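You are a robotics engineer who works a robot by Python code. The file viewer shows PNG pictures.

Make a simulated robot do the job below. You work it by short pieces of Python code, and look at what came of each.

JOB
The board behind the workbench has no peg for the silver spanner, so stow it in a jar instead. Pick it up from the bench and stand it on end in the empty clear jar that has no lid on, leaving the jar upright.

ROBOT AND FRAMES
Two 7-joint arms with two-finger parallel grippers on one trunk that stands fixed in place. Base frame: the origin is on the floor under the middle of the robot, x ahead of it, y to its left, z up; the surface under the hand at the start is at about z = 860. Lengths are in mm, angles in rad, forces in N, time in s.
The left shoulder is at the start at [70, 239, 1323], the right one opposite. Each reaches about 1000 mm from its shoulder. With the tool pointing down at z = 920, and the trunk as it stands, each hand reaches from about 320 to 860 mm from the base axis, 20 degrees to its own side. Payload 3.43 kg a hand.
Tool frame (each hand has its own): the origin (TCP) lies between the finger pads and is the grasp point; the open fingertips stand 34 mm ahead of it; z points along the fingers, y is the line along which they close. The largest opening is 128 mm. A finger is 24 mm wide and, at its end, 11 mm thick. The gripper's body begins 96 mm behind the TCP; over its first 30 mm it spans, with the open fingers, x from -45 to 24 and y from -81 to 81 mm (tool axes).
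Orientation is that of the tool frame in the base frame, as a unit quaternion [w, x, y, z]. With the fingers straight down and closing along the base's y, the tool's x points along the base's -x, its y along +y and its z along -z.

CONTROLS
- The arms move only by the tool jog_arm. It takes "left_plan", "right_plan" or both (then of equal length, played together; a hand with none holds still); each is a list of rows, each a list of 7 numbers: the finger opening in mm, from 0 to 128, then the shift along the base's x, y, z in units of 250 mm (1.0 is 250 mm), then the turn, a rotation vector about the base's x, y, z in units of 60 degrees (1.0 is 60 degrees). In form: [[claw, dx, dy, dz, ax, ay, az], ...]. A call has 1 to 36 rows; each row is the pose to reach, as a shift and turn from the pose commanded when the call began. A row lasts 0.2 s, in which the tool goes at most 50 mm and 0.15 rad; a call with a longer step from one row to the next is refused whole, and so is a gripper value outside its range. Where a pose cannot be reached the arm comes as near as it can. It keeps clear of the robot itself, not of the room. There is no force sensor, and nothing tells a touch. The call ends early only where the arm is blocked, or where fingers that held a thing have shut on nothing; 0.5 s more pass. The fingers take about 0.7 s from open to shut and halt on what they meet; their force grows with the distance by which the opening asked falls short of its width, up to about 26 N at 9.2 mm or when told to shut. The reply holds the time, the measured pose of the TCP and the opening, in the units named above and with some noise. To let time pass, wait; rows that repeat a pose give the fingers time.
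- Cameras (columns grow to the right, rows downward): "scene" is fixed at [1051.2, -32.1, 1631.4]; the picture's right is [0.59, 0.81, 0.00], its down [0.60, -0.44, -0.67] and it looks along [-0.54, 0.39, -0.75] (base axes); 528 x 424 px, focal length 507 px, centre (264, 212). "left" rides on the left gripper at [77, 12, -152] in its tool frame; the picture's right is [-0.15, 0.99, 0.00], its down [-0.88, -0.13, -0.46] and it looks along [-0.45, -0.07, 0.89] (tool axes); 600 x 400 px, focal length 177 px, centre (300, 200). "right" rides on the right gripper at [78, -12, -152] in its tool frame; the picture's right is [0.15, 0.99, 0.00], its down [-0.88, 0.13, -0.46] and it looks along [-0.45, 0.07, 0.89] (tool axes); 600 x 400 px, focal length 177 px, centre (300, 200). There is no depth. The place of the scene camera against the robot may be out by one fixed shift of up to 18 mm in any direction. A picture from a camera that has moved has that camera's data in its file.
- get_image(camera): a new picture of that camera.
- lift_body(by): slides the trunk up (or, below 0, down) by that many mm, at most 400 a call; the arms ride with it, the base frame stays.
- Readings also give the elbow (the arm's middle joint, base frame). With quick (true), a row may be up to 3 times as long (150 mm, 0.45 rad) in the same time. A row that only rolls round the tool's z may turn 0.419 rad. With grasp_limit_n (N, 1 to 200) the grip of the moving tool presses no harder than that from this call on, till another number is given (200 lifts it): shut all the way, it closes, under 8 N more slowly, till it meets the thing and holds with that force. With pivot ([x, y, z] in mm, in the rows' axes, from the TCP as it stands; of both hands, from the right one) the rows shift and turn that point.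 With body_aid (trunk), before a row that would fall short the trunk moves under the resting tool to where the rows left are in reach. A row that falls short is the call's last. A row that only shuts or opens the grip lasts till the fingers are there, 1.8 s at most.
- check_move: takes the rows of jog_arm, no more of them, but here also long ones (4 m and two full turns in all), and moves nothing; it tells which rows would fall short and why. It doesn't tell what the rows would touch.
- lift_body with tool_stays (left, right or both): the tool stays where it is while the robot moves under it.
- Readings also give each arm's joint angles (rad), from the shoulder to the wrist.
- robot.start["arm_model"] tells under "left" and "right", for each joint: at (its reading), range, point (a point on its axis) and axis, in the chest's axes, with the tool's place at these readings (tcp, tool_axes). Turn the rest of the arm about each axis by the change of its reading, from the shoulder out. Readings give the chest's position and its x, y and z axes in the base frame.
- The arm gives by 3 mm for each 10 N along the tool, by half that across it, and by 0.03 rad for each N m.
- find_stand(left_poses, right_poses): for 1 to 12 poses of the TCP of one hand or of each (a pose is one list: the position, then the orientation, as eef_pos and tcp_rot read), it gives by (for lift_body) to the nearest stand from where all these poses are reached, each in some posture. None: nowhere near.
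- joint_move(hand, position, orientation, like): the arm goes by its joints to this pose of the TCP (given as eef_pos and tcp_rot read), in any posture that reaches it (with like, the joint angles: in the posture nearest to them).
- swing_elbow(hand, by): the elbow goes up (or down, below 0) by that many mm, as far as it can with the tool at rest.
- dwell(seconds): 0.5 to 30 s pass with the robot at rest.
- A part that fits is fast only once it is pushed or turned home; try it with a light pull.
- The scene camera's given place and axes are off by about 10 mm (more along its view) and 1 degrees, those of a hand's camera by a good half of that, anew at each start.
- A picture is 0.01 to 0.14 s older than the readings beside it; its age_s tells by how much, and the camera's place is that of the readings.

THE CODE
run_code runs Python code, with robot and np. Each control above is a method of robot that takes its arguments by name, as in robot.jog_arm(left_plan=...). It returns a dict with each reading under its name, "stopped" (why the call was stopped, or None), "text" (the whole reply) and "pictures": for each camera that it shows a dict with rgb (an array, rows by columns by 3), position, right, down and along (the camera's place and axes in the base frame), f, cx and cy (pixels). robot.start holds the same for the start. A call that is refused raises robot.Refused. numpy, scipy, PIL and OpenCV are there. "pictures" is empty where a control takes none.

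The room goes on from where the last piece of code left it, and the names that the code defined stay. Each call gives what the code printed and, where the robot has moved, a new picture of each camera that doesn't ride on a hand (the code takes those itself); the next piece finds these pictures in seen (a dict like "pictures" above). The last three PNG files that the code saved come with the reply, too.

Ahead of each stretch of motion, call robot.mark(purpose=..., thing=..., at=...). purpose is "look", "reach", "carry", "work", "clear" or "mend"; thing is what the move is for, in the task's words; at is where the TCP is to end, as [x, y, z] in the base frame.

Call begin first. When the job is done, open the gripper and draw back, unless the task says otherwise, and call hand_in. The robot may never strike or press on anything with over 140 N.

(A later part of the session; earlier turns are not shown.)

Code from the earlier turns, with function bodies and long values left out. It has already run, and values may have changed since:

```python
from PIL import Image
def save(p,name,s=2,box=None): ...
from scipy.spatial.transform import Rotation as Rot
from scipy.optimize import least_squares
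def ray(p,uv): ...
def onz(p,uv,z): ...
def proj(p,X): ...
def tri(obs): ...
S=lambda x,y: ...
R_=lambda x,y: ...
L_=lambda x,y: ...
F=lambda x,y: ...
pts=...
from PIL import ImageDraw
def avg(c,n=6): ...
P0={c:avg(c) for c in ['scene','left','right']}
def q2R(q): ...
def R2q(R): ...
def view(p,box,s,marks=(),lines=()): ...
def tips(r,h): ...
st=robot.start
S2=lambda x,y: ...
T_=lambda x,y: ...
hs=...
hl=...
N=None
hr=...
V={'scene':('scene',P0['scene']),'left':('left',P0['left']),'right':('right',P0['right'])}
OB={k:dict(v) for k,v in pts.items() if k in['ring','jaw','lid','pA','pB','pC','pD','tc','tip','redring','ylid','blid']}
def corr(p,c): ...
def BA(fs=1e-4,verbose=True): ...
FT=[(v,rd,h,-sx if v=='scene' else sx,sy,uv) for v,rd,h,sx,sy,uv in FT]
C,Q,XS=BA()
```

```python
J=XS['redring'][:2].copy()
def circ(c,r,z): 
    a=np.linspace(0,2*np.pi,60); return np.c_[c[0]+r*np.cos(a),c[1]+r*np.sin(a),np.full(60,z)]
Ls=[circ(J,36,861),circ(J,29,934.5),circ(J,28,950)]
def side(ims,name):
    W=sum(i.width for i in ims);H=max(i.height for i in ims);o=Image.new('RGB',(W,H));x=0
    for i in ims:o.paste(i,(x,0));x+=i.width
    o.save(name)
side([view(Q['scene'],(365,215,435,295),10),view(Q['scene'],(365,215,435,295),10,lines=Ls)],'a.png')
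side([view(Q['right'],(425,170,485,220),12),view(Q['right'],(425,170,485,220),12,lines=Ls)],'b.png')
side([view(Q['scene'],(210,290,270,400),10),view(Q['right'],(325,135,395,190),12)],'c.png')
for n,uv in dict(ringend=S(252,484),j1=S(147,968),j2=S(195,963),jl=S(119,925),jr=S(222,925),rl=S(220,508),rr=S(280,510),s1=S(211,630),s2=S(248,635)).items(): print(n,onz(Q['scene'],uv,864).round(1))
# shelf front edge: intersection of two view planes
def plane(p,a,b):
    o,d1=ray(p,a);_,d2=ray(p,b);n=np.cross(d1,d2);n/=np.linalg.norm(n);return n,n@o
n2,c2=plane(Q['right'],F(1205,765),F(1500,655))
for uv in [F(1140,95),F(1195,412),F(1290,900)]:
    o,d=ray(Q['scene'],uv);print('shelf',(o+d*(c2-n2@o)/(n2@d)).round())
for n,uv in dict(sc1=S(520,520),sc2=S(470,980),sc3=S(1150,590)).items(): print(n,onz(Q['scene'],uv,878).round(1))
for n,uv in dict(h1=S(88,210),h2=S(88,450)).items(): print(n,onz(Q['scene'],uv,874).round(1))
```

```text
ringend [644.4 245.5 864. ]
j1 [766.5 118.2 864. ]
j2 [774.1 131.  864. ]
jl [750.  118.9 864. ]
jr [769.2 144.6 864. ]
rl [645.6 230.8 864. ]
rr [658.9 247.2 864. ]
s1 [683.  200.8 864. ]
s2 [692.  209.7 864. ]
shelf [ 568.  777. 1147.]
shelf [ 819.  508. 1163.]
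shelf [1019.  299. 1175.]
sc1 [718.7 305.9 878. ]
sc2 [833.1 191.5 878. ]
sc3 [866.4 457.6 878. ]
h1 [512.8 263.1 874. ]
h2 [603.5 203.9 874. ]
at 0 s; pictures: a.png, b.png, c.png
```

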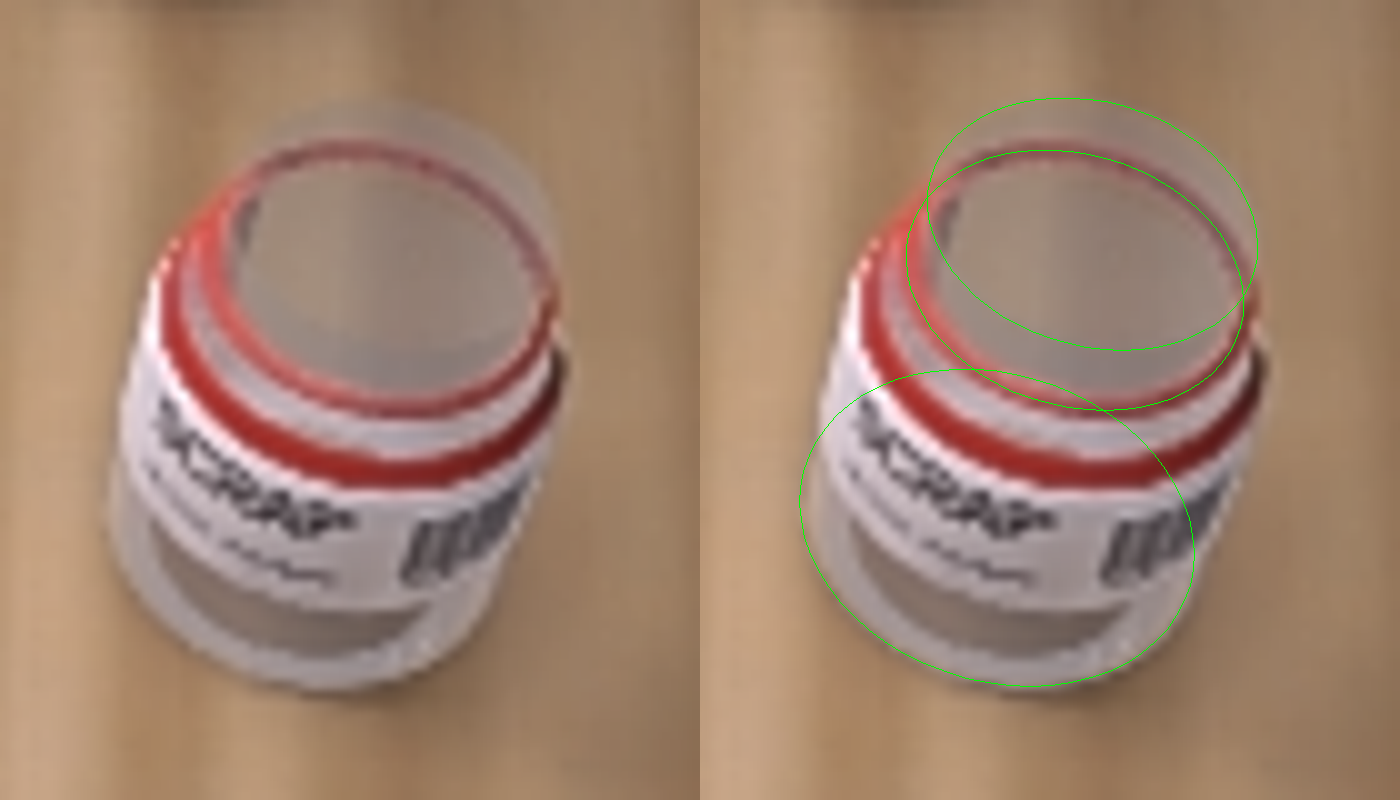

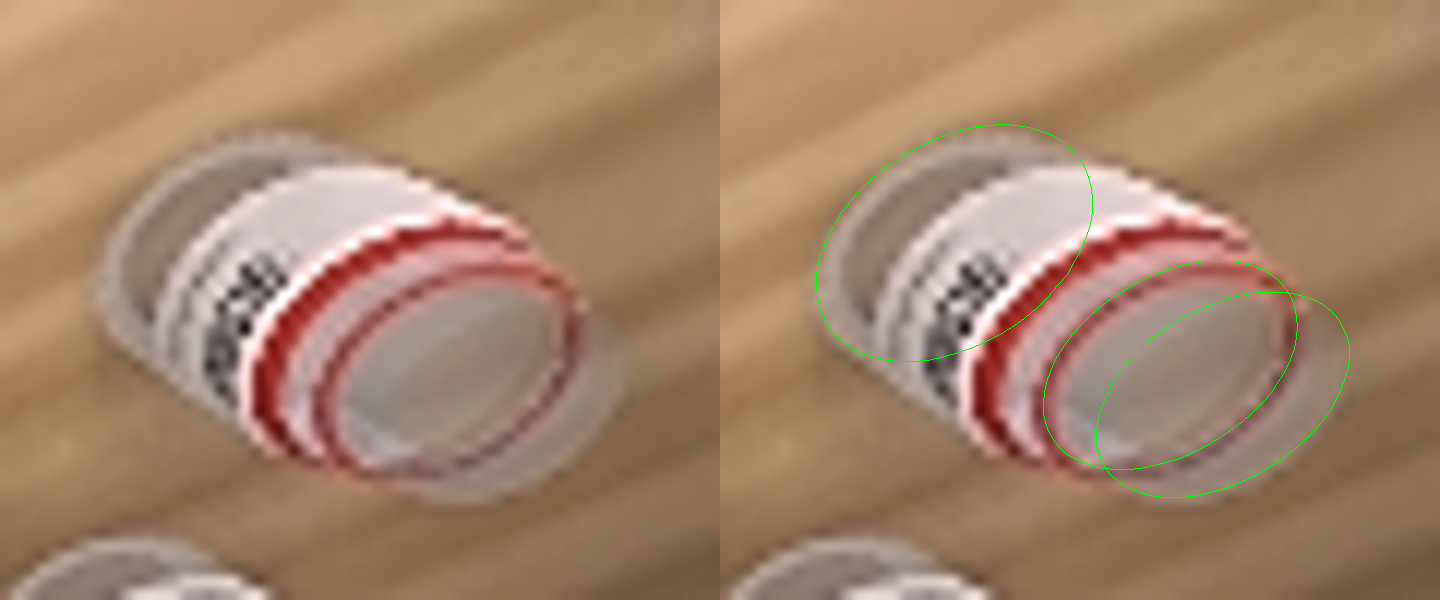

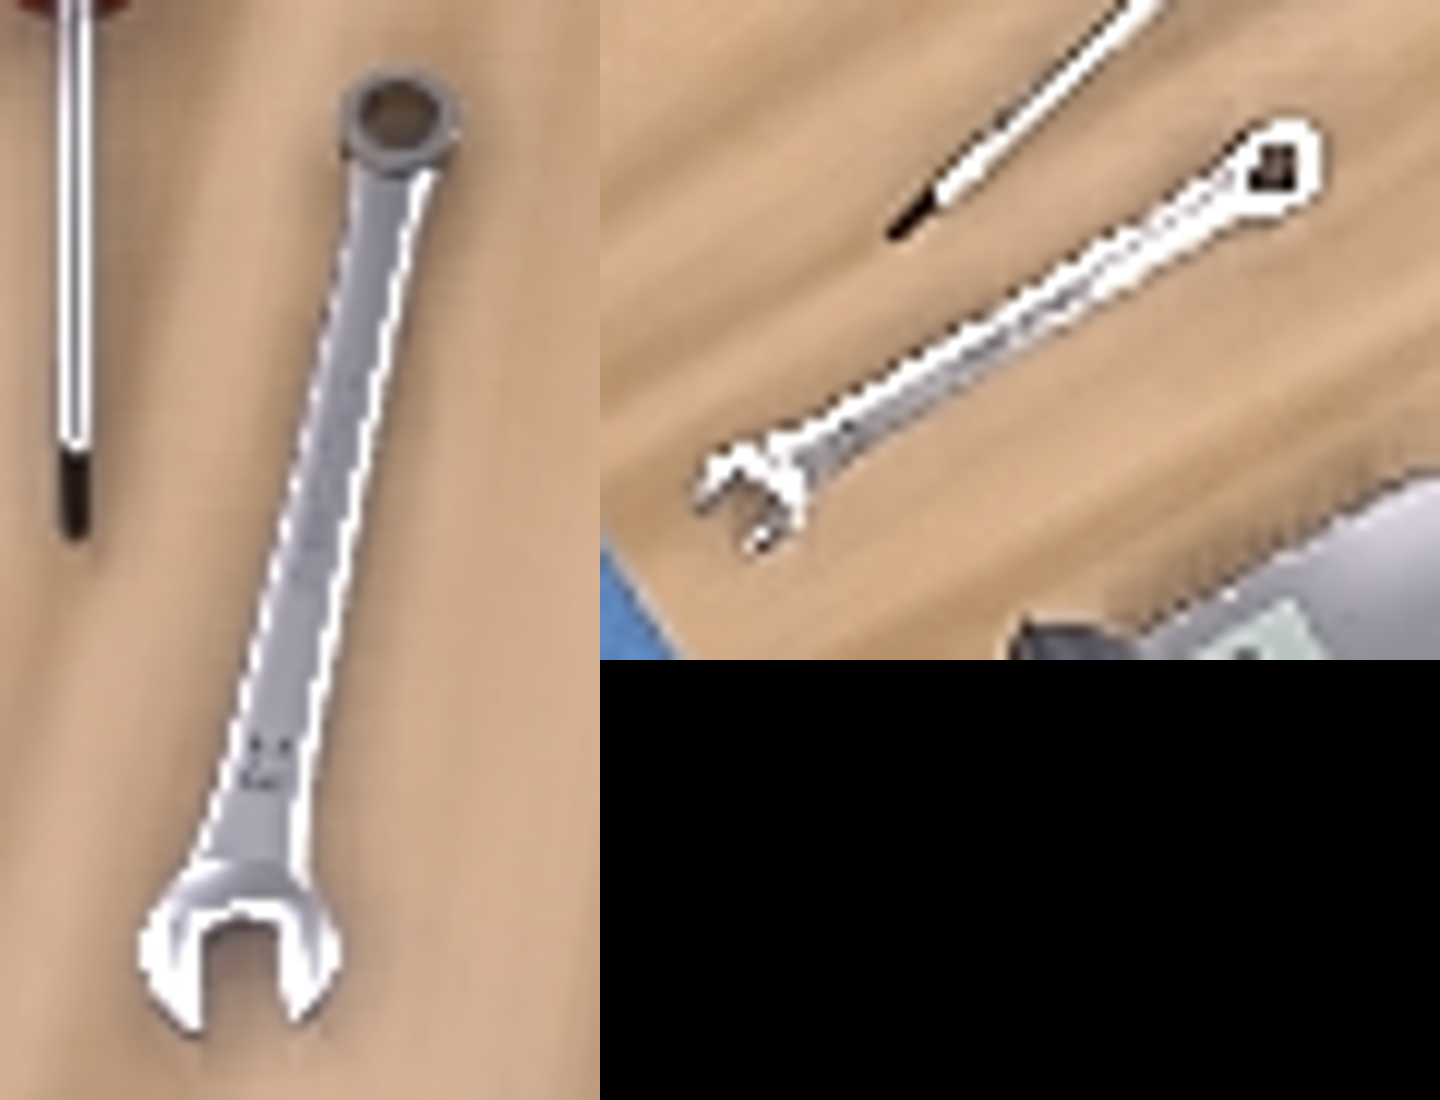

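```python
from scipy.spatial.transform import Slerp
cur={'p':np.array(st['left_eef_pos'],float),'R':q2R(st['left_tcp_rot']),'g':128.}
ringend=np.array([644.4,245.5]); jawend=np.array([770.3,124.6])
a=onz(Q['scene'],np.array([210+399/10,290+115/10]),864); b=onz(Q['scene'],np.array([210+251/10,290+865/10]),864)
u=(b-a)/np.linalg.norm(b-a); print(a,b,u,np.degrees(np.arctan2(u[1],u[0])))
def Rdown(u):
    x=-np.array([u[0],u[1],0.]);x/=np.linalg.norm(x);z=np.array([0,0,-1.]);return np.stack([x,np.cross(z,x),z],1)
def Rside(az,t):
    az,t=np.radians([az,t]);d=np.array([np.cos(az),np.sin(az),0]);k=np.array([0,0,1.])
    z=d*np.cos(t)-k*np.sin(t);x=d*np.sin(t)+k*np.cos(t);return np.stack([x,np.cross(z,x),z],1)
def row(g,p,R): return [float(g)]+list(map(float,(p-cur['p'])/250))+list(map(float,Rot.from_matrix(R@cur['R'].T).as_rotvec()/(np.pi/3)))
Rg=Rdown(u); G=a+u*50; G[2]=894.5; print(G)
foot=np.array([-115,0,31.])
for az in (0,15,30,45):
    Rp=Rside(az,14); pa=np.r_[J,975]-Rp@foot; pb=np.r_[J,864]-Rp@foot
    rows=[row(40,G+[0,0,50],Rg),row(40,G,Rg),row(0,G+[0,0,60],Rg),row(0,pa,Rp),row(0,pb,Rp),row(50,pb-Rp[:,2]*100,Rp)]
    r=robot.check_move(left_plan=rows); print(az,pa.round(),pb.round(),np.degrees(Rot.from_matrix(Rp@Rg.T).magnitude()).round(),r['text'])
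# own arm model, to see the posture
am=st['arm_model']['left']; CH=np.array(st['chest position']); CA=np.array(st['chest axes']).T
def fk(q):
    R=np.eye(3);t=np.zeros(3);ps=[]
    for i in range(7):
        p=np.array(am['point'][i]);ps.append(R@p+t)
        Ri=Rot.from_rotvec(np.array(am['axis'][i])*(q[i]-am['at'][i])).as_matrix()
        t=t+R@(p-Ri@p);R=R@Ri
    return CH+CA@(R@am['tcp']+t),CA@R@np.array(am['tool_axes']).T,[CH+CA@p for p in ps]
rg=np.array(am['range'])
def ik(p,R,q0):
    f=lambda q:np.r_[fk(q)[0]-p,300*Rot.from_matrix(fk(q)[1]@R.T).as_rotvec(),2*(q-q0)]
    return least_squares(f,q0,bounds=(rg[:,0],rg[:,1])).x
def follow(q,p1,R1,n=12):
    p0,R0,_=fk(q);sl=Slerp([0,1],Rot.from_matrix([R0,R1]))
    for s in np.linspace(0,1,n)[1:]: q=ik(p0+(p1-p0)*s,sl(s).as_matrix(),q)
    return q
qg=follow(np.array(am['at']),G,Rg);print(qg.round(2),fk(qg)[2][3].round())
for az in (0,15,30,45):
    Rp=Rside(az,14); q=follow(qg,np.r_[J,975]-Rp@foot,Rp); q2=follow(q,np.r_[J,864]-Rp@foot,Rp,4)
    print(az,q.round(2),q2.round(2),fk(q2)[2][3].round(),fk(q2)[2][5].round())
```

```text
[651.66231418 239.20889428 864.        ] [749.16235212 140.76382129 864.        ] [ 0.70368825 -0.71050886  0.        ] -45.27633300122365
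[686.84672671 203.68345108 894.5       ]
0 [ 749.  498. 1094.] [749. 498. 983.] 145.0 left hand would fall short: row 1, 2, 3, 4, 5, 6 (row 1: joint 1, 2 at its end (1 is at the shoulder); short by 117.0 mm and 0.209 rad; another posture of the arm reaches the last pose; with body_aid the robot looks for a place from which the rows are in reach)
15 [ 749.  497. 1094.] [749. 497. 983.] 133.0 left hand would fall short: row 1, 2, 3, 4, 5, 6 (row 1: joint 1, 2 at its end (1 is at the shoulder); short by 117.0 mm and 0.209 rad; another posture of the arm reaches the last pose; with body_aid the robot looks for a place from which the rows are in reach)
30 [ 750.  497. 1094.] [750. 497. 983.] 122.0 left hand would fall short: row 1, 2, 3, 4, 5, 6 (row 1: joint 1, 2 at its end (1 is at the shoulder); short by 117.0 mm and 0.209 rad; another posture of the arm reaches the last pose; with body_aid the robot looks for a place from which the rows are in reach)
45 [ 750.  496. 1094.] [750. 496. 983.] 112.0 left hand would fall short: row 1, 2, 3, 4, 5, 6 (row 1: joint 1, 2 at its end (1 is at the shoulder); short by 117.0 mm and 0.209 rad; another posture of the arm reaches the last pose; with body_aid the robot looks for a place from which the rows are in reach)
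[-1.15  2.57  0.55  1.78  1.82 -0.58  0.13] [ 418.  458. 1447.]
0 [-1.07  2.33  0.13  1.74 -0.61 -0.87 -0.28] [-1.15  2.45 -0.    1.72 -0.62 -0.92 -0.12] [ 384.  513. 1427.] [ 508.  501. 1113.]
15 [-1.09  2.46  0.14  1.81 -0.19 -1.06 -0.39] [-1.15  2.57  0.01  1.79 -0.22 -1.02 -0.2 ] [ 411.  473. 1439.] [ 517.  449. 1119.]
30 [-1.14  2.54  0.24  1.8   0.17 -1.22 -0.5 ] [-1.15  2.57  0.12  1.81  0.11 -1.08 -0.36] [ 413.  469. 1440.] [ 531.  409. 1129.]
45 [-1.15  2.57  0.36  1.77  0.47 -1.33 -0.61] [-1.15  2.57  0.23  1.8   0.41 -1.16 -0.47] [ 415.  467. 1442.] [ 550.  379. 1145.]
at 0 s; pictures: scene
```

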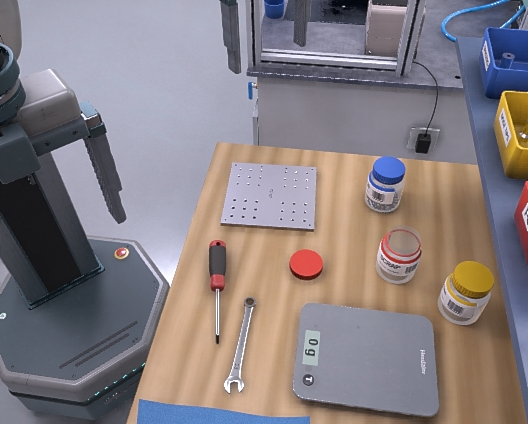

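```python
q0=np.array(am['at']); H=G+[0,0,70]
rng=np.random.default_rng(0); sols=[]
for k in range(120):
    s=rng.uniform(rg[:,0],rg[:,1]); q=ik(H,Rg,s); q=ik(H,Rg,np.clip(q,rg[:,0]+1e-4,rg[:,1]-1e-4))
    p,R,ps=fk(q)
    if np.linalg.norm(p-H)<1 and Rot.from_matrix(R@Rg.T).magnitude()<0.01 and all(np.abs(q-x).max()>0.15 for x in sols): sols.append(q)
sols.sort(key=lambda q:np.linalg.norm(q-q0))
for q in sols[:22]:
    path=[fk(q0+(q-q0)*s) for s in np.linspace(0,1,21)]
    T=np.array([x[0] for x in path]); d=(H-T[0])/np.linalg.norm(H-T[0]); dev=np.linalg.norm(np.cross(T-T[0],d),axis=1).max()
    print(q.round(2),'elb',fk(q)[2][3].round(),'dist',np.linalg.norm(q-q0).round(2),'dev',dev.round(),'len',np.linalg.norm(np.diff(T,axis=0),axis=1).sum().round(),'zmin',T[:,2].min().round(),'shelfn',(T[:,:2]@[.72,.69]).max().round(),'tilt',np.degrees(max(np.arccos(-x[1][2,2]) for x in path)).round())
```

```text
code9:12: RuntimeWarning: invalid value encountered in arccos
  print(q.round(2),'elb',fk(q)[2][3].round(),'dist',np.linalg.norm(q-q0).round(2),'dev',dev.round(),'len',np.linalg.norm(np.diff(T,axis=0),axis=1).sum().round(),'zmin',T[:,2].min().round(),'shelfn',(T[:,:2]@[.72,.69]).max().round(),'tilt',np.degrees(max(np.arccos(-x[1][2,2]) for x in path)).round())
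[ 1.01  0.43 -0.89  1.4   0.97 -1.85 -0.09] elb [ 418.  396. 1126.] dist 2.76 dev 187.0 len 646.0 zmin 932.0 shelfn 714.0 tilt nan
[ 1.13  0.5  -1.13  1.4   1.15 -1.7  -0.01] elb [ 428.  419. 1169.] dist 2.8 dev 175.0 len 626.0 zmin 934.0 shelfn 700.0 tilt nan
[ 0.88  0.31 -0.59  1.4   0.71 -2.01 -0.24] elb [ 407.  351. 1081.] dist 2.84 dev 205.0 len 676.0 zmin 928.0 shelfn 734.0 tilt nan
[ 1.34  0.55 -1.51  1.4   1.39 -1.48  0.06] elb [ 443.  435. 1237.] dist 3.02 dev 158.0 len 603.0 zmin 933.0 shelfn 680.0 tilt nan
[ 1.52  0.53 -1.83  1.4   1.58 -1.28  0.08] elb [ 454.  430. 1296.] dist 3.3 dev 145.0 len 595.0 zmin 930.0 shelfn 663.0 tilt nan
[ 1.63  0.5  -2.04  1.4   1.71 -1.15  0.07] elb [ 461.  417. 1333.] dist 3.51 dev 137.0 len 603.0 zmin 926.0 shelfn 652.0 tilt nan
[ 1.74  0.43 -2.25  1.4   1.87 -1.01  0.04] elb [ 467.  396. 1370.] dist 3.75 dev 130.0 len 626.0 zmin 919.0 shelfn 641.0 tilt nan
[ 0.86 -0.39  0.51  1.4  -0.71 -2.01 -1.23] elb [ 392.   90. 1081.] dist 4.26 dev 306.0 len 899.0 zmin 922.0 shelfn 875.0 tilt nan
[ 0.86 -0.4   0.53  1.4   2.42  2.    1.91] elb [ 392.   87. 1083.] dist 4.55 dev 364.0 len 1508.0 zmin 948.0 shelfn 969.0 tilt nan
[ 0.95  0.39 -0.77  1.4  -2.26  1.91  3.  ] elb [ 414.  380. 1107.] dist 6.28 dev 291.0 len 889.0 zmin 957.0 shelfn 865.0 tilt nan
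[ 0.88  0.31 -0.59  1.4  -2.43  2.01  2.9 ] elb [ 407.  351. 1081.] dist 6.38 dev 297.0 len 891.0 zmin 956.0 shelfn 865.0 tilt nan
at 0 s; pictures: none, as the robot has not moved
```

```python
def show(q1,full=False):
    path=[fk(q0+(q1-q0)*s) for s in np.linspace(0,1,11)]
    T=np.array([x[0] for x in path]); d=(T[-1]-T[0])/np.linalg.norm(T[-1]-T[0]); dev=np.linalg.norm(np.cross(T-T[0],d),axis=1).max()
    print(q1.round(2),'elb',fk(q1)[2][3].round(),'dev',dev.round(),'len',(np.linalg.norm(np.diff(T,axis=0),axis=1).sum()+np.linalg.norm(T[-1]-G)).round(),'zmin',T[:,2].min().round())
    if full:
        for p,R,ps in path: print('   ',p.round(),R[:,2].round(2),'wrist',ps[5].round(),'elb',ps[3].round())
seed=np.array([1.34,.55,-1.51,1.4,1.39,-1.48,.06])
for h in [G+[0,0,70],G+[0,0,110],G+[-30,30,110],G+[-100,100,160]]:
    q=ik(h,Rg,seed);q=ik(h,Rg,q);print(h.round());show(q,True)
qg=follow(ik(H,Rg,seed),G,Rg,3);print('grasp',qg.round(2))
for az in (0,15,30,45):
    Rp=Rside(az,14); q=follow(qg,np.r_[J,975]-Rp@foot,Rp); q2=follow(q,np.r_[J,864]-Rp@foot,Rp,4)
    print(az,q.round(2),q2.round(2),fk(q2)[2][3].round(),fk(q2)[2][5].round())
Rp=Rside(45,14)
print(robot.find_stand(right_poses=[list(map(float,G))+R2q(Rg),list(map(float,np.r_[J,975]-Rp@foot))+R2q(Rp),list(map(float,np.r_[J,864]-Rp@foot))+R2q(Rp)])['text'])
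```

```text
[687. 204. 964.]
[ 1.34  0.55 -1.51  1.4   1.39 -1.48  0.06] elb [ 443.  435. 1237.] dev 158.0 len 671.0 zmin 933.0
    [ 422.  448. 1197.] [ 0.  0. -1.] wrist [ 421.  447. 1433.] elb [ 142.  633. 1479.]
    [ 426.  489. 1169.] [ 0.04 -0.08 -1.  ] wrist [ 417.  509. 1404.] elb [ 112.  654. 1426.]
    [ 433.  513. 1129.] [ 0.06 -0.17 -0.98] wrist [ 418.  552. 1361.] elb [ 100.  666. 1367.]
    [ 447.  514. 1080.] [ 0.07 -0.25 -0.97] wrist [ 431.  574. 1308.] elb [ 106.  667. 1306.]
    [ 470.  494. 1031.] [ 0.05 -0.32 -0.94] wrist [ 457.  571. 1254.] elb [ 131.  658. 1251.]
    [501. 456. 989.] [ 0.02 -0.37 -0.93] wrist [ 496.  543. 1208.] elb [ 172.  640. 1207.]
    [536. 404. 957.] [-0.02 -0.39 -0.92] wrist [ 541.  495. 1175.] elb [ 224.  613. 1177.]
    [573. 347. 939.] [-0.06 -0.36 -0.93] wrist [ 587.  431. 1158.] elb [ 283.  577. 1165.]
    [610. 290. 933.] [-0.08 -0.28 -0.96] wrist [ 629.  357. 1159.] elb [ 342.  535. 1172.]
    [647. 241. 942.] [-0.07 -0.16 -0.98] wrist [ 663.  279. 1174.] elb [ 397.  487. 1197.]
    [687. 204. 964.] [-0. -0. -1.] wrist [ 687.  204. 1201.] elb [ 443.  435. 1237.]
[ 687.  204. 1004.]
[ 1.39  0.56 -1.49  1.43  1.42 -1.53  0.08] elb [ 445.  439. 1258.] dev 154.0 len 693.0 zmin 965.0
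    [ 422.  448. 1197.] [ 0.  0. -1.] wrist [ 421.  447. 1433.] elb [ 142.  633. 1479.]
    [ 425.  489. 1172.] [ 0.04 -0.08 -1.  ] wrist [ 416.  508. 1407.] elb [ 112.  654. 1427.]
    [ 432.  511. 1134.] [ 0.06 -0.17 -0.98] wrist [ 417.  550. 1366.] elb [  99.  665. 1368.]
    [ 446.  511. 1089.] [ 0.07 -0.25 -0.97] wrist [ 430.  571. 1317.] elb [ 106.  667. 1309.]
    [ 470.  491. 1044.] [ 0.05 -0.33 -0.94] wrist [ 457.  568. 1267.] elb [ 132.  659. 1254.]
    [ 501.  453. 1006.] [ 0.02 -0.38 -0.93] wrist [ 496.  541. 1225.] elb [ 173.  641. 1211.]
    [538. 402. 979.] [-0.02 -0.39 -0.92] wrist [ 542.  494. 1197.] elb [ 227.  614. 1184.]
    [575. 345. 966.] [-0.06 -0.36 -0.93] wrist [ 590.  431. 1185.] elb [ 286.  580. 1175.]
    [613. 290. 965.] [-0.08 -0.29 -0.96] wrist [ 632.  357. 1191.] elb [ 346.  538. 1185.]
    [649. 241. 978.] [-0.06 -0.16 -0.98] wrist [ 665.  279. 1210.] elb [ 401.  491. 1214.]
    [ 687.  204. 1004.] [-0. -0. -1.] wrist [ 687.  204. 1241.] elb [ 445.  439. 1258.]
[ 657.  234. 1004.]
[ 1.38  0.66 -1.49  1.56  1.42 -1.53  0.11] elb [ 422.  477. 1258.] dev 140.0 len 647.0 zmin 975.0
    [ 422.  448. 1197.] [ 0.  0. -1.] wrist [ 421.  447. 1433.] elb [ 142.  633. 1479.]
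    [ 422.  486. 1173.] [ 0.03 -0.07 -1.  ] wrist [ 414.  503. 1408.] elb [ 112.  653. 1431.]
    [ 426.  506. 1138.] [ 0.05 -0.15 -0.99] wrist [ 413.  542. 1371.] elb [  99.  664. 1377.]
    [ 437.  508. 1096.] [ 0.06 -0.23 -0.97] wrist [ 424.  561. 1326.] elb [ 103.  668. 1321.]
    [ 457.  490. 1055.] [ 0.05 -0.29 -0.96] wrist [ 447.  559. 1280.] elb [ 125.  662. 1270.]
    [ 485.  456. 1019.] [ 0.02 -0.34 -0.94] wrist [ 481.  536. 1241.] elb [ 162.  648. 1228.]
    [518. 411. 993.] [-0.02 -0.35 -0.94] wrist [ 521.  494. 1214.] elb [ 210.  626. 1200.]
    [552. 361. 978.] [-0.05 -0.33 -0.94] wrist [ 564.  438. 1201.] elb [ 266.  597. 1189.]
    [587. 311. 975.] [-0.07 -0.26 -0.96] wrist [ 603.  372. 1203.] elb [ 323.  562. 1195.]
    [621. 267. 984.] [-0.05 -0.15 -0.99] wrist [ 634.  302. 1217.] elb [ 377.  521. 1219.]
    [ 657.  234. 1004.] [-0. -0. -1.] wrist [ 657.  234. 1241.] elb [ 422.  477. 1258.]
[ 587.  304. 1054.]
[ 1.43  0.9  -1.46  1.84  1.49 -1.59  0.14] elb [ 360.  554. 1285.] dev 110.0 len 611.0 zmin 1032.0
    [ 422.  448. 1197.] [ 0.  0. -1.] wrist [ 421.  447. 1433.] elb [ 142.  633. 1479.]
    [ 416.  480. 1179.] [ 0.02 -0.05 -1.  ] wrist [ 410.  492. 1415.] elb [ 112.  650. 1441.]
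    [ 413.  498. 1153.] [ 0.04 -0.11 -0.99] wrist [ 405.  523. 1387.] elb [  96.  662. 1397.]
    [ 418.  500. 1122.] [ 0.04 -0.17 -0.98] wrist [ 409.  540. 1354.] elb [  95.  667. 1351.]
    [ 431.  488. 1091.] [ 0.03 -0.22 -0.97] wrist [ 423.  540. 1321.] elb [ 109.  667. 1308.]
    [ 450.  464. 1065.] [ 0.02 -0.26 -0.96] wrist [ 446.  526. 1292.] elb [ 137.  661. 1272.]
    [ 475.  432. 1045.] [-0.01 -0.28 -0.96] wrist [ 476.  497. 1272.] elb [ 175.  649. 1246.]
    [ 502.  396. 1034.] [-0.03 -0.26 -0.97] wrist [ 508.  457. 1262.] elb [ 220.  632. 1234.]
    [ 530.  359. 1032.] [-0.04 -0.21 -0.98] wrist [ 540.  409. 1263.] elb [ 269.  610. 1236.]
    [ 559.  328. 1039.] [-0.03 -0.12 -0.99] wrist [ 566.  356. 1273.] elb [ 317.  584. 1254.]
    [ 587.  304. 1055.] [-0. -0. -1.] wrist [ 587.  304. 1291.] elb [ 360.  554. 1285.]
grasp [ 1.25  0.52 -1.54  1.32  1.33 -1.38  0.03]
0 [ 1.66  1.18 -2.18  1.74 -0.43 -0.59 -0.99] [ 1.38  1.08 -2.12  1.57 -0.72 -0.67 -0.7 ] [ 289.  604. 1263.] [ 520.  498. 1040.]
15 [ 1.74  1.06 -2.31  1.81 -0.17 -0.96 -1.01] [ 1.49  0.96 -2.3   1.64 -0.36 -1.01 -0.79] [ 334.  576. 1280.] [ 528.  438. 1040.]
30 [ 1.77  0.91 -2.36  1.8   0.06 -1.27 -0.96] [ 1.53  0.81 -2.37  1.63 -0.06 -1.27 -0.78] [ 379.  535. 1288.] [ 551.  382. 1040.]
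45 [ 1.75  0.76 -2.36  1.72  0.3  -1.49 -0.9 ] [ 1.53  0.68 -2.37  1.54  0.23 -1.46 -0.75] [ 417.  490. 1287.] [ 588.  334. 1040.]
by: None
at 0 s; pictures: scene
```

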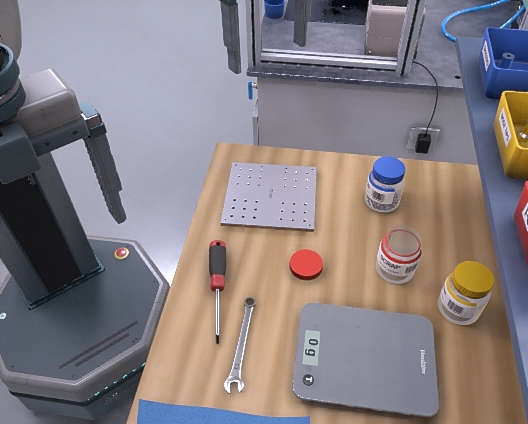

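```python
for n,(s_,l_) in dict(hole=((1143,192),(1427,193)),post=((1003,192),(1343,102)),cable=((1033,155),(1440,88))).items():
    X,e=tri([(Q['scene'],F(*s_)),(Q['left'],F(*l_))]);print(n,X.round(),e)
zt=tri([(Q['scene'],F(1143,192)),(Q['left'],F(1427,193))])[0][2]
A_=onz(Q['scene'],F(637,172),zt);B_=onz(Q['scene'],F(1003,192),zt);print(A_.round(),B_.round())
d=(B_-A_)/np.linalg.norm(B_-A_);nm=np.array([d[1],-d[0],0])
for h in [G+[-30,30,130],G+[0,0,120]]:
  for sd_ in [seed,np.array([1.6,.55,-1.9,1.5,1.6,-1.3,.1])]:
    q1=ik(h,Rg,ik(h,Rg,sd_));show(q1)
    print([round((fk(q0+(q1-q0)*s)[2][3]-A_)@nm) for s in np.linspace(0,1,11)])
view(Q['scene'],(220,0,528,170),4).save('a.png'); view(Q['left'],(400,0,600,200),5).save('b.png')
```

```text
hole [ 367. 1173.  800.] [array([-0.6,  0.7]), array([ 1.5, -0.1])]
post [ 280. 1034.  813.] [array([ 0.2, -0.3]), array([-0.6,  0.1])]
cable [ 286. 1066.  853.] [array([ 0.6, -0.8]), array([-2.1,  0.3])]
[-21. 736. 800.] [ 269. 1048.  800.]
[ 1.41  0.66 -1.48  1.57  1.44 -1.56  0.11] elb [ 423.  478. 1268.] dev 138.0 len 658.0 zmin 991.0
[190, 154, 136, 137, 157, 194, 245, 305, 371, 438, 501]
[ 1.65  0.64 -1.87  1.57  1.64 -1.32  0.12] elb [ 431.  471. 1343.] dev 124.0 len 653.0 zmin 986.0
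[190, 152, 134, 138, 163, 206, 262, 326, 393, 456, 511]
[ 1.4   0.56 -1.49  1.44  1.43 -1.55  0.08] elb [ 445.  440. 1263.] dev 152.0 len 699.0 zmin 972.0
[190, 153, 136, 140, 164, 207, 265, 332, 404, 476, 543]
[ 1.62  0.54 -1.86  1.44  1.65 -1.31  0.09] elb [ 453.  434. 1333.] dev 138.0 len 691.0 zmin 968.0
[190, 151, 134, 141, 171, 219, 282, 353, 425, 494, 553]
at 0 s; pictures: a.png, b.png
```

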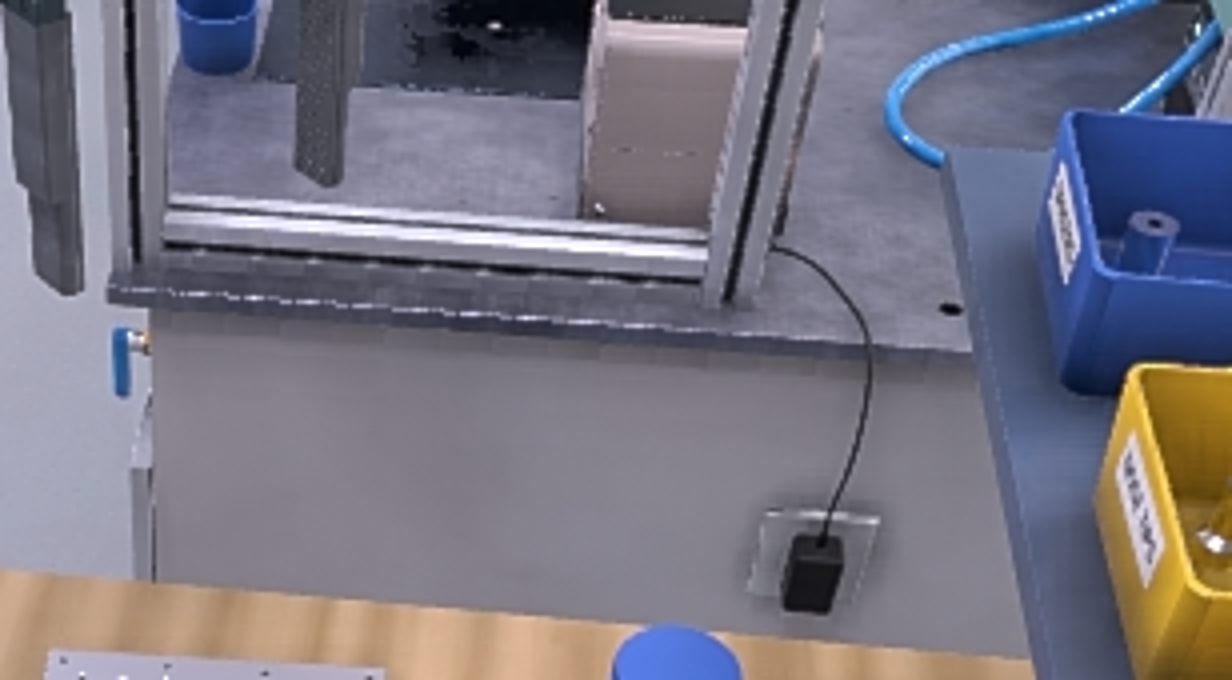

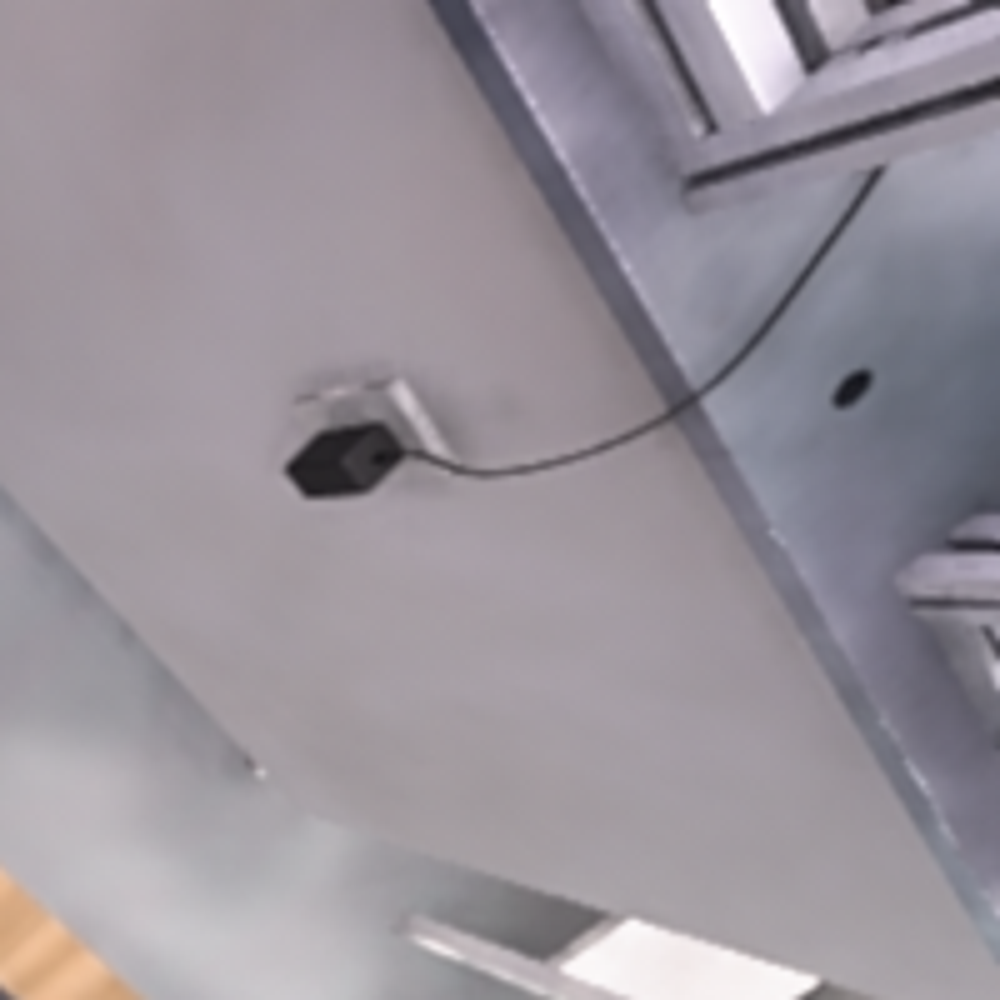

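```python
H=G+[-30,30,130]
q1=ik(H,Rg,ik(H,Rg,np.array([1.48,.66,-1.6,1.57,1.5,-1.48,.11])))
robot.mark(purpose='reach',thing='silver spanner',at=[float(x) for x in G])
r1=robot.joint_move(hand='left',position=[float(x) for x in H],orientation=R2q(Rg),like=[float(x) for x in q1])
print(r1['text'])
cur.update(p=H.copy(),R=Rg.copy())
P1={c:avg(c) for c in ['scene','left','right']}
view(corr(P1['left'],C['left']),(100,30,500,290),4,marks=[XS['ring'],XS['jaw'],XS['tip'],XS['lid'],G-[0,0,31]]).save('a.png')
view(corr(P1['scene'],C['scene']),(0,0,528,424),3,marks=tips(r1,'left')).save('b.png')
```

```text
time: 6.1
left_eef_pos: [657.4, 234.5, 1024.4]
left_tcp_rot: [0.0, 0.384, 0.923, 0.0]
left_finger_gap: 128.1
left_joint angles: [1.468, 0.675, -1.56, 1.6, 1.484, -1.518, 0.138]
left_elbow: [423.0, 478.9, 1285.4]
right_eef_pos: [663.6, -2.5, 1254.5]
right_tcp_rot: [-0.001, 0.0, 1.0, -0.001]
right_finger_gap: 128.0
right_joint angles: [1.773, 0.176, -1.421, 1.271, -1.433, 1.806, -2.018]
right_elbow: [486.6, -282.3, 1413.8]
trunk travel left (down, up): [-803.0, 137.0]
chest position: [6.0, 1.0, 1318.6]
chest axes: [[1.0, 0.0, -0.0049], [0.0, 1.0, -0.001], [0.0049, 0.001, 1.0]]
scene pos sd [0. 0. 0.]
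left pos sd [0. 0. 0.]
right pos sd [0. 0. 0.]
at 6 s; pictures: scene, a.png, b.png
```

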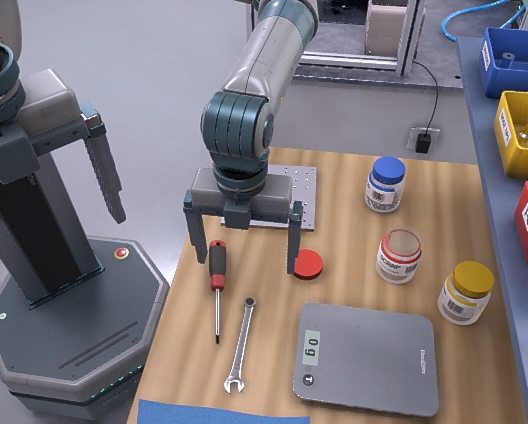

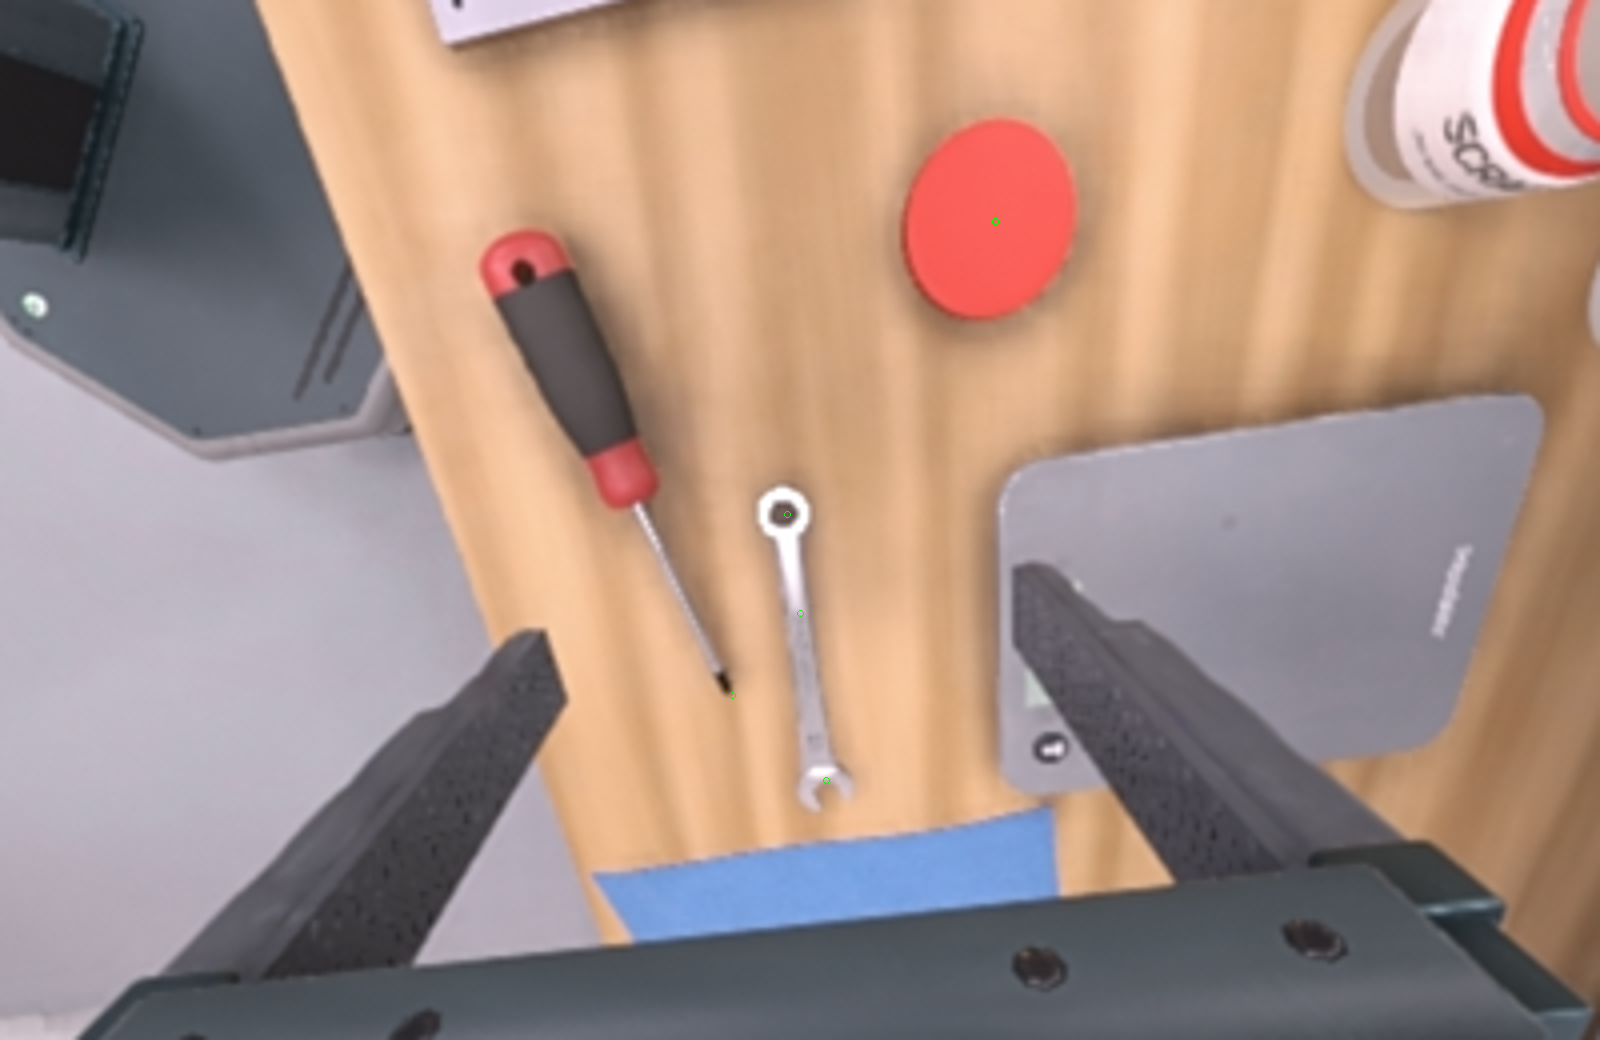

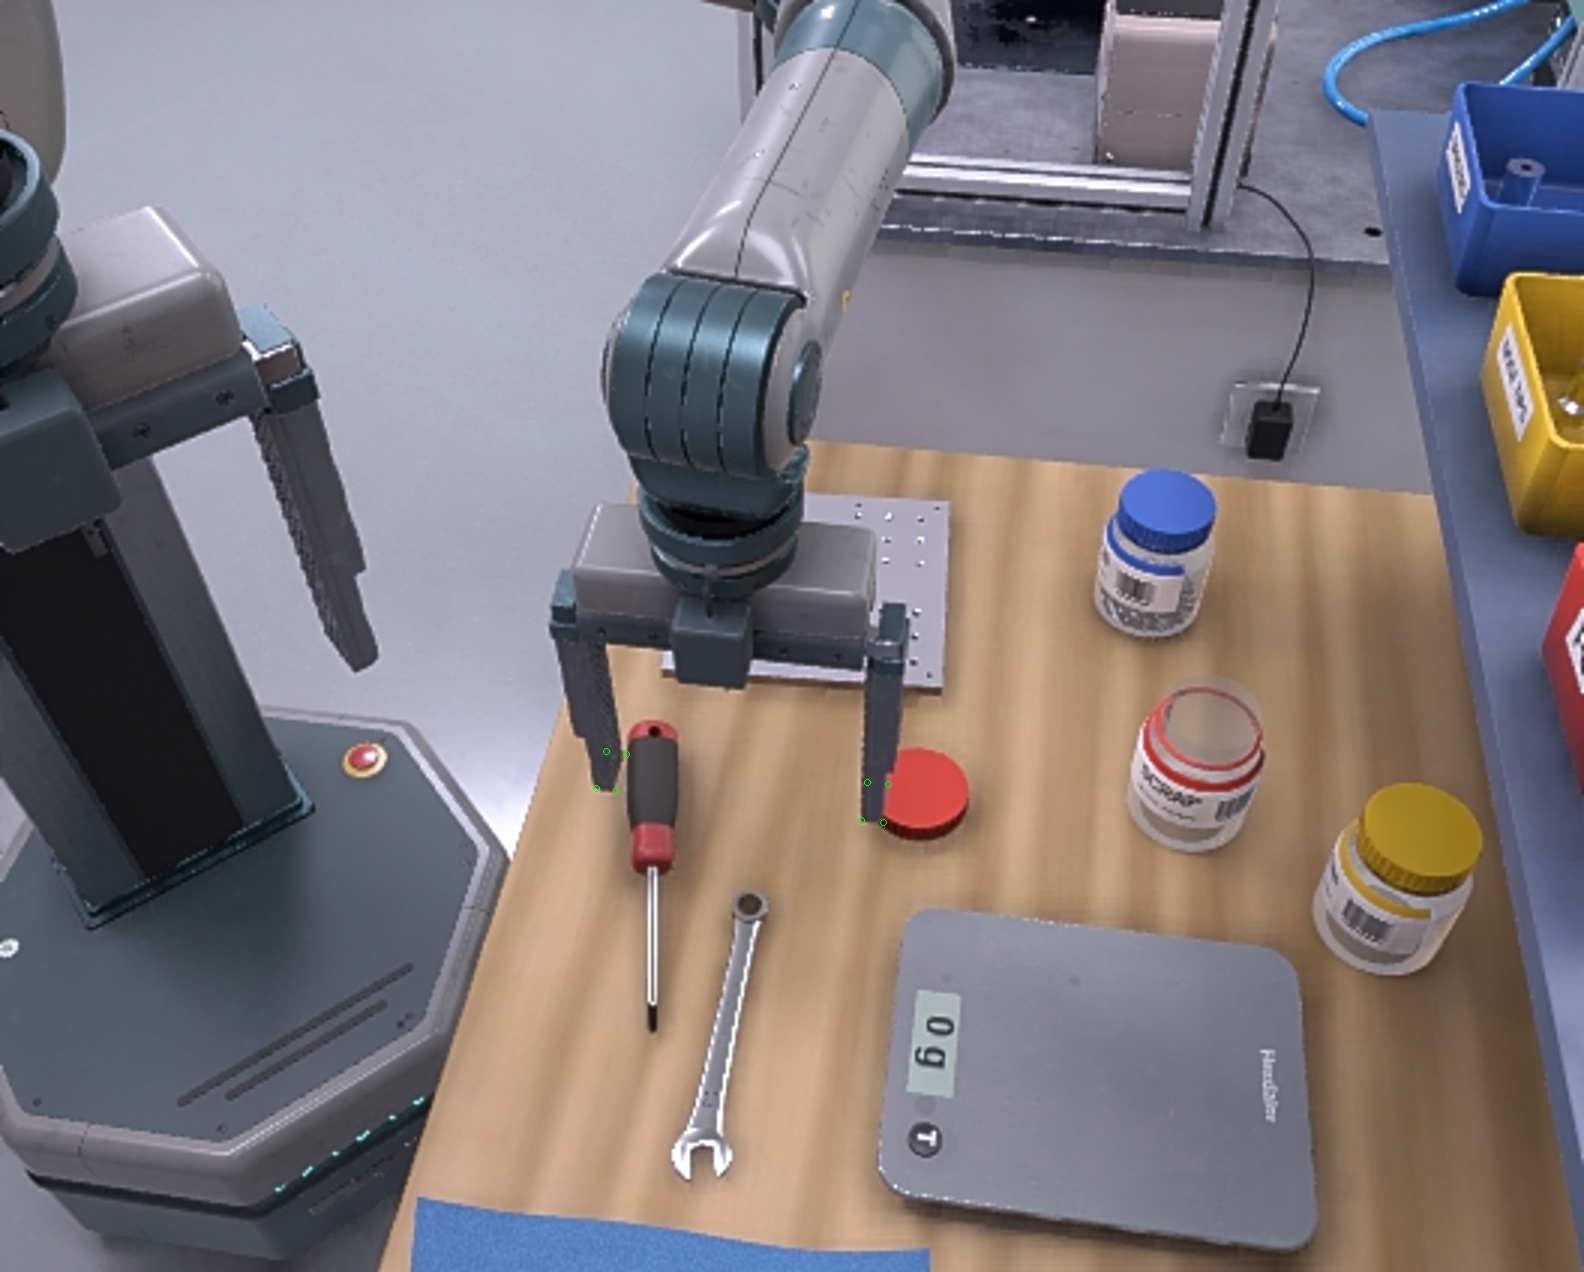

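```python
q=corr(P1['left'],C['left'])
view(q,(190,0,390,120),7,marks=[XS[k] for k in XS if k[0]=='p']).save('a.png')
view(q,(235,140,385,270),9).save('b.png')
side([view(P1['scene'],(185,235,315,285),6),view(P1['scene'],(125,380,175,424),10)],'c.png')
```

```text
at 6 s; pictures: a.png, b.png, c.png
```

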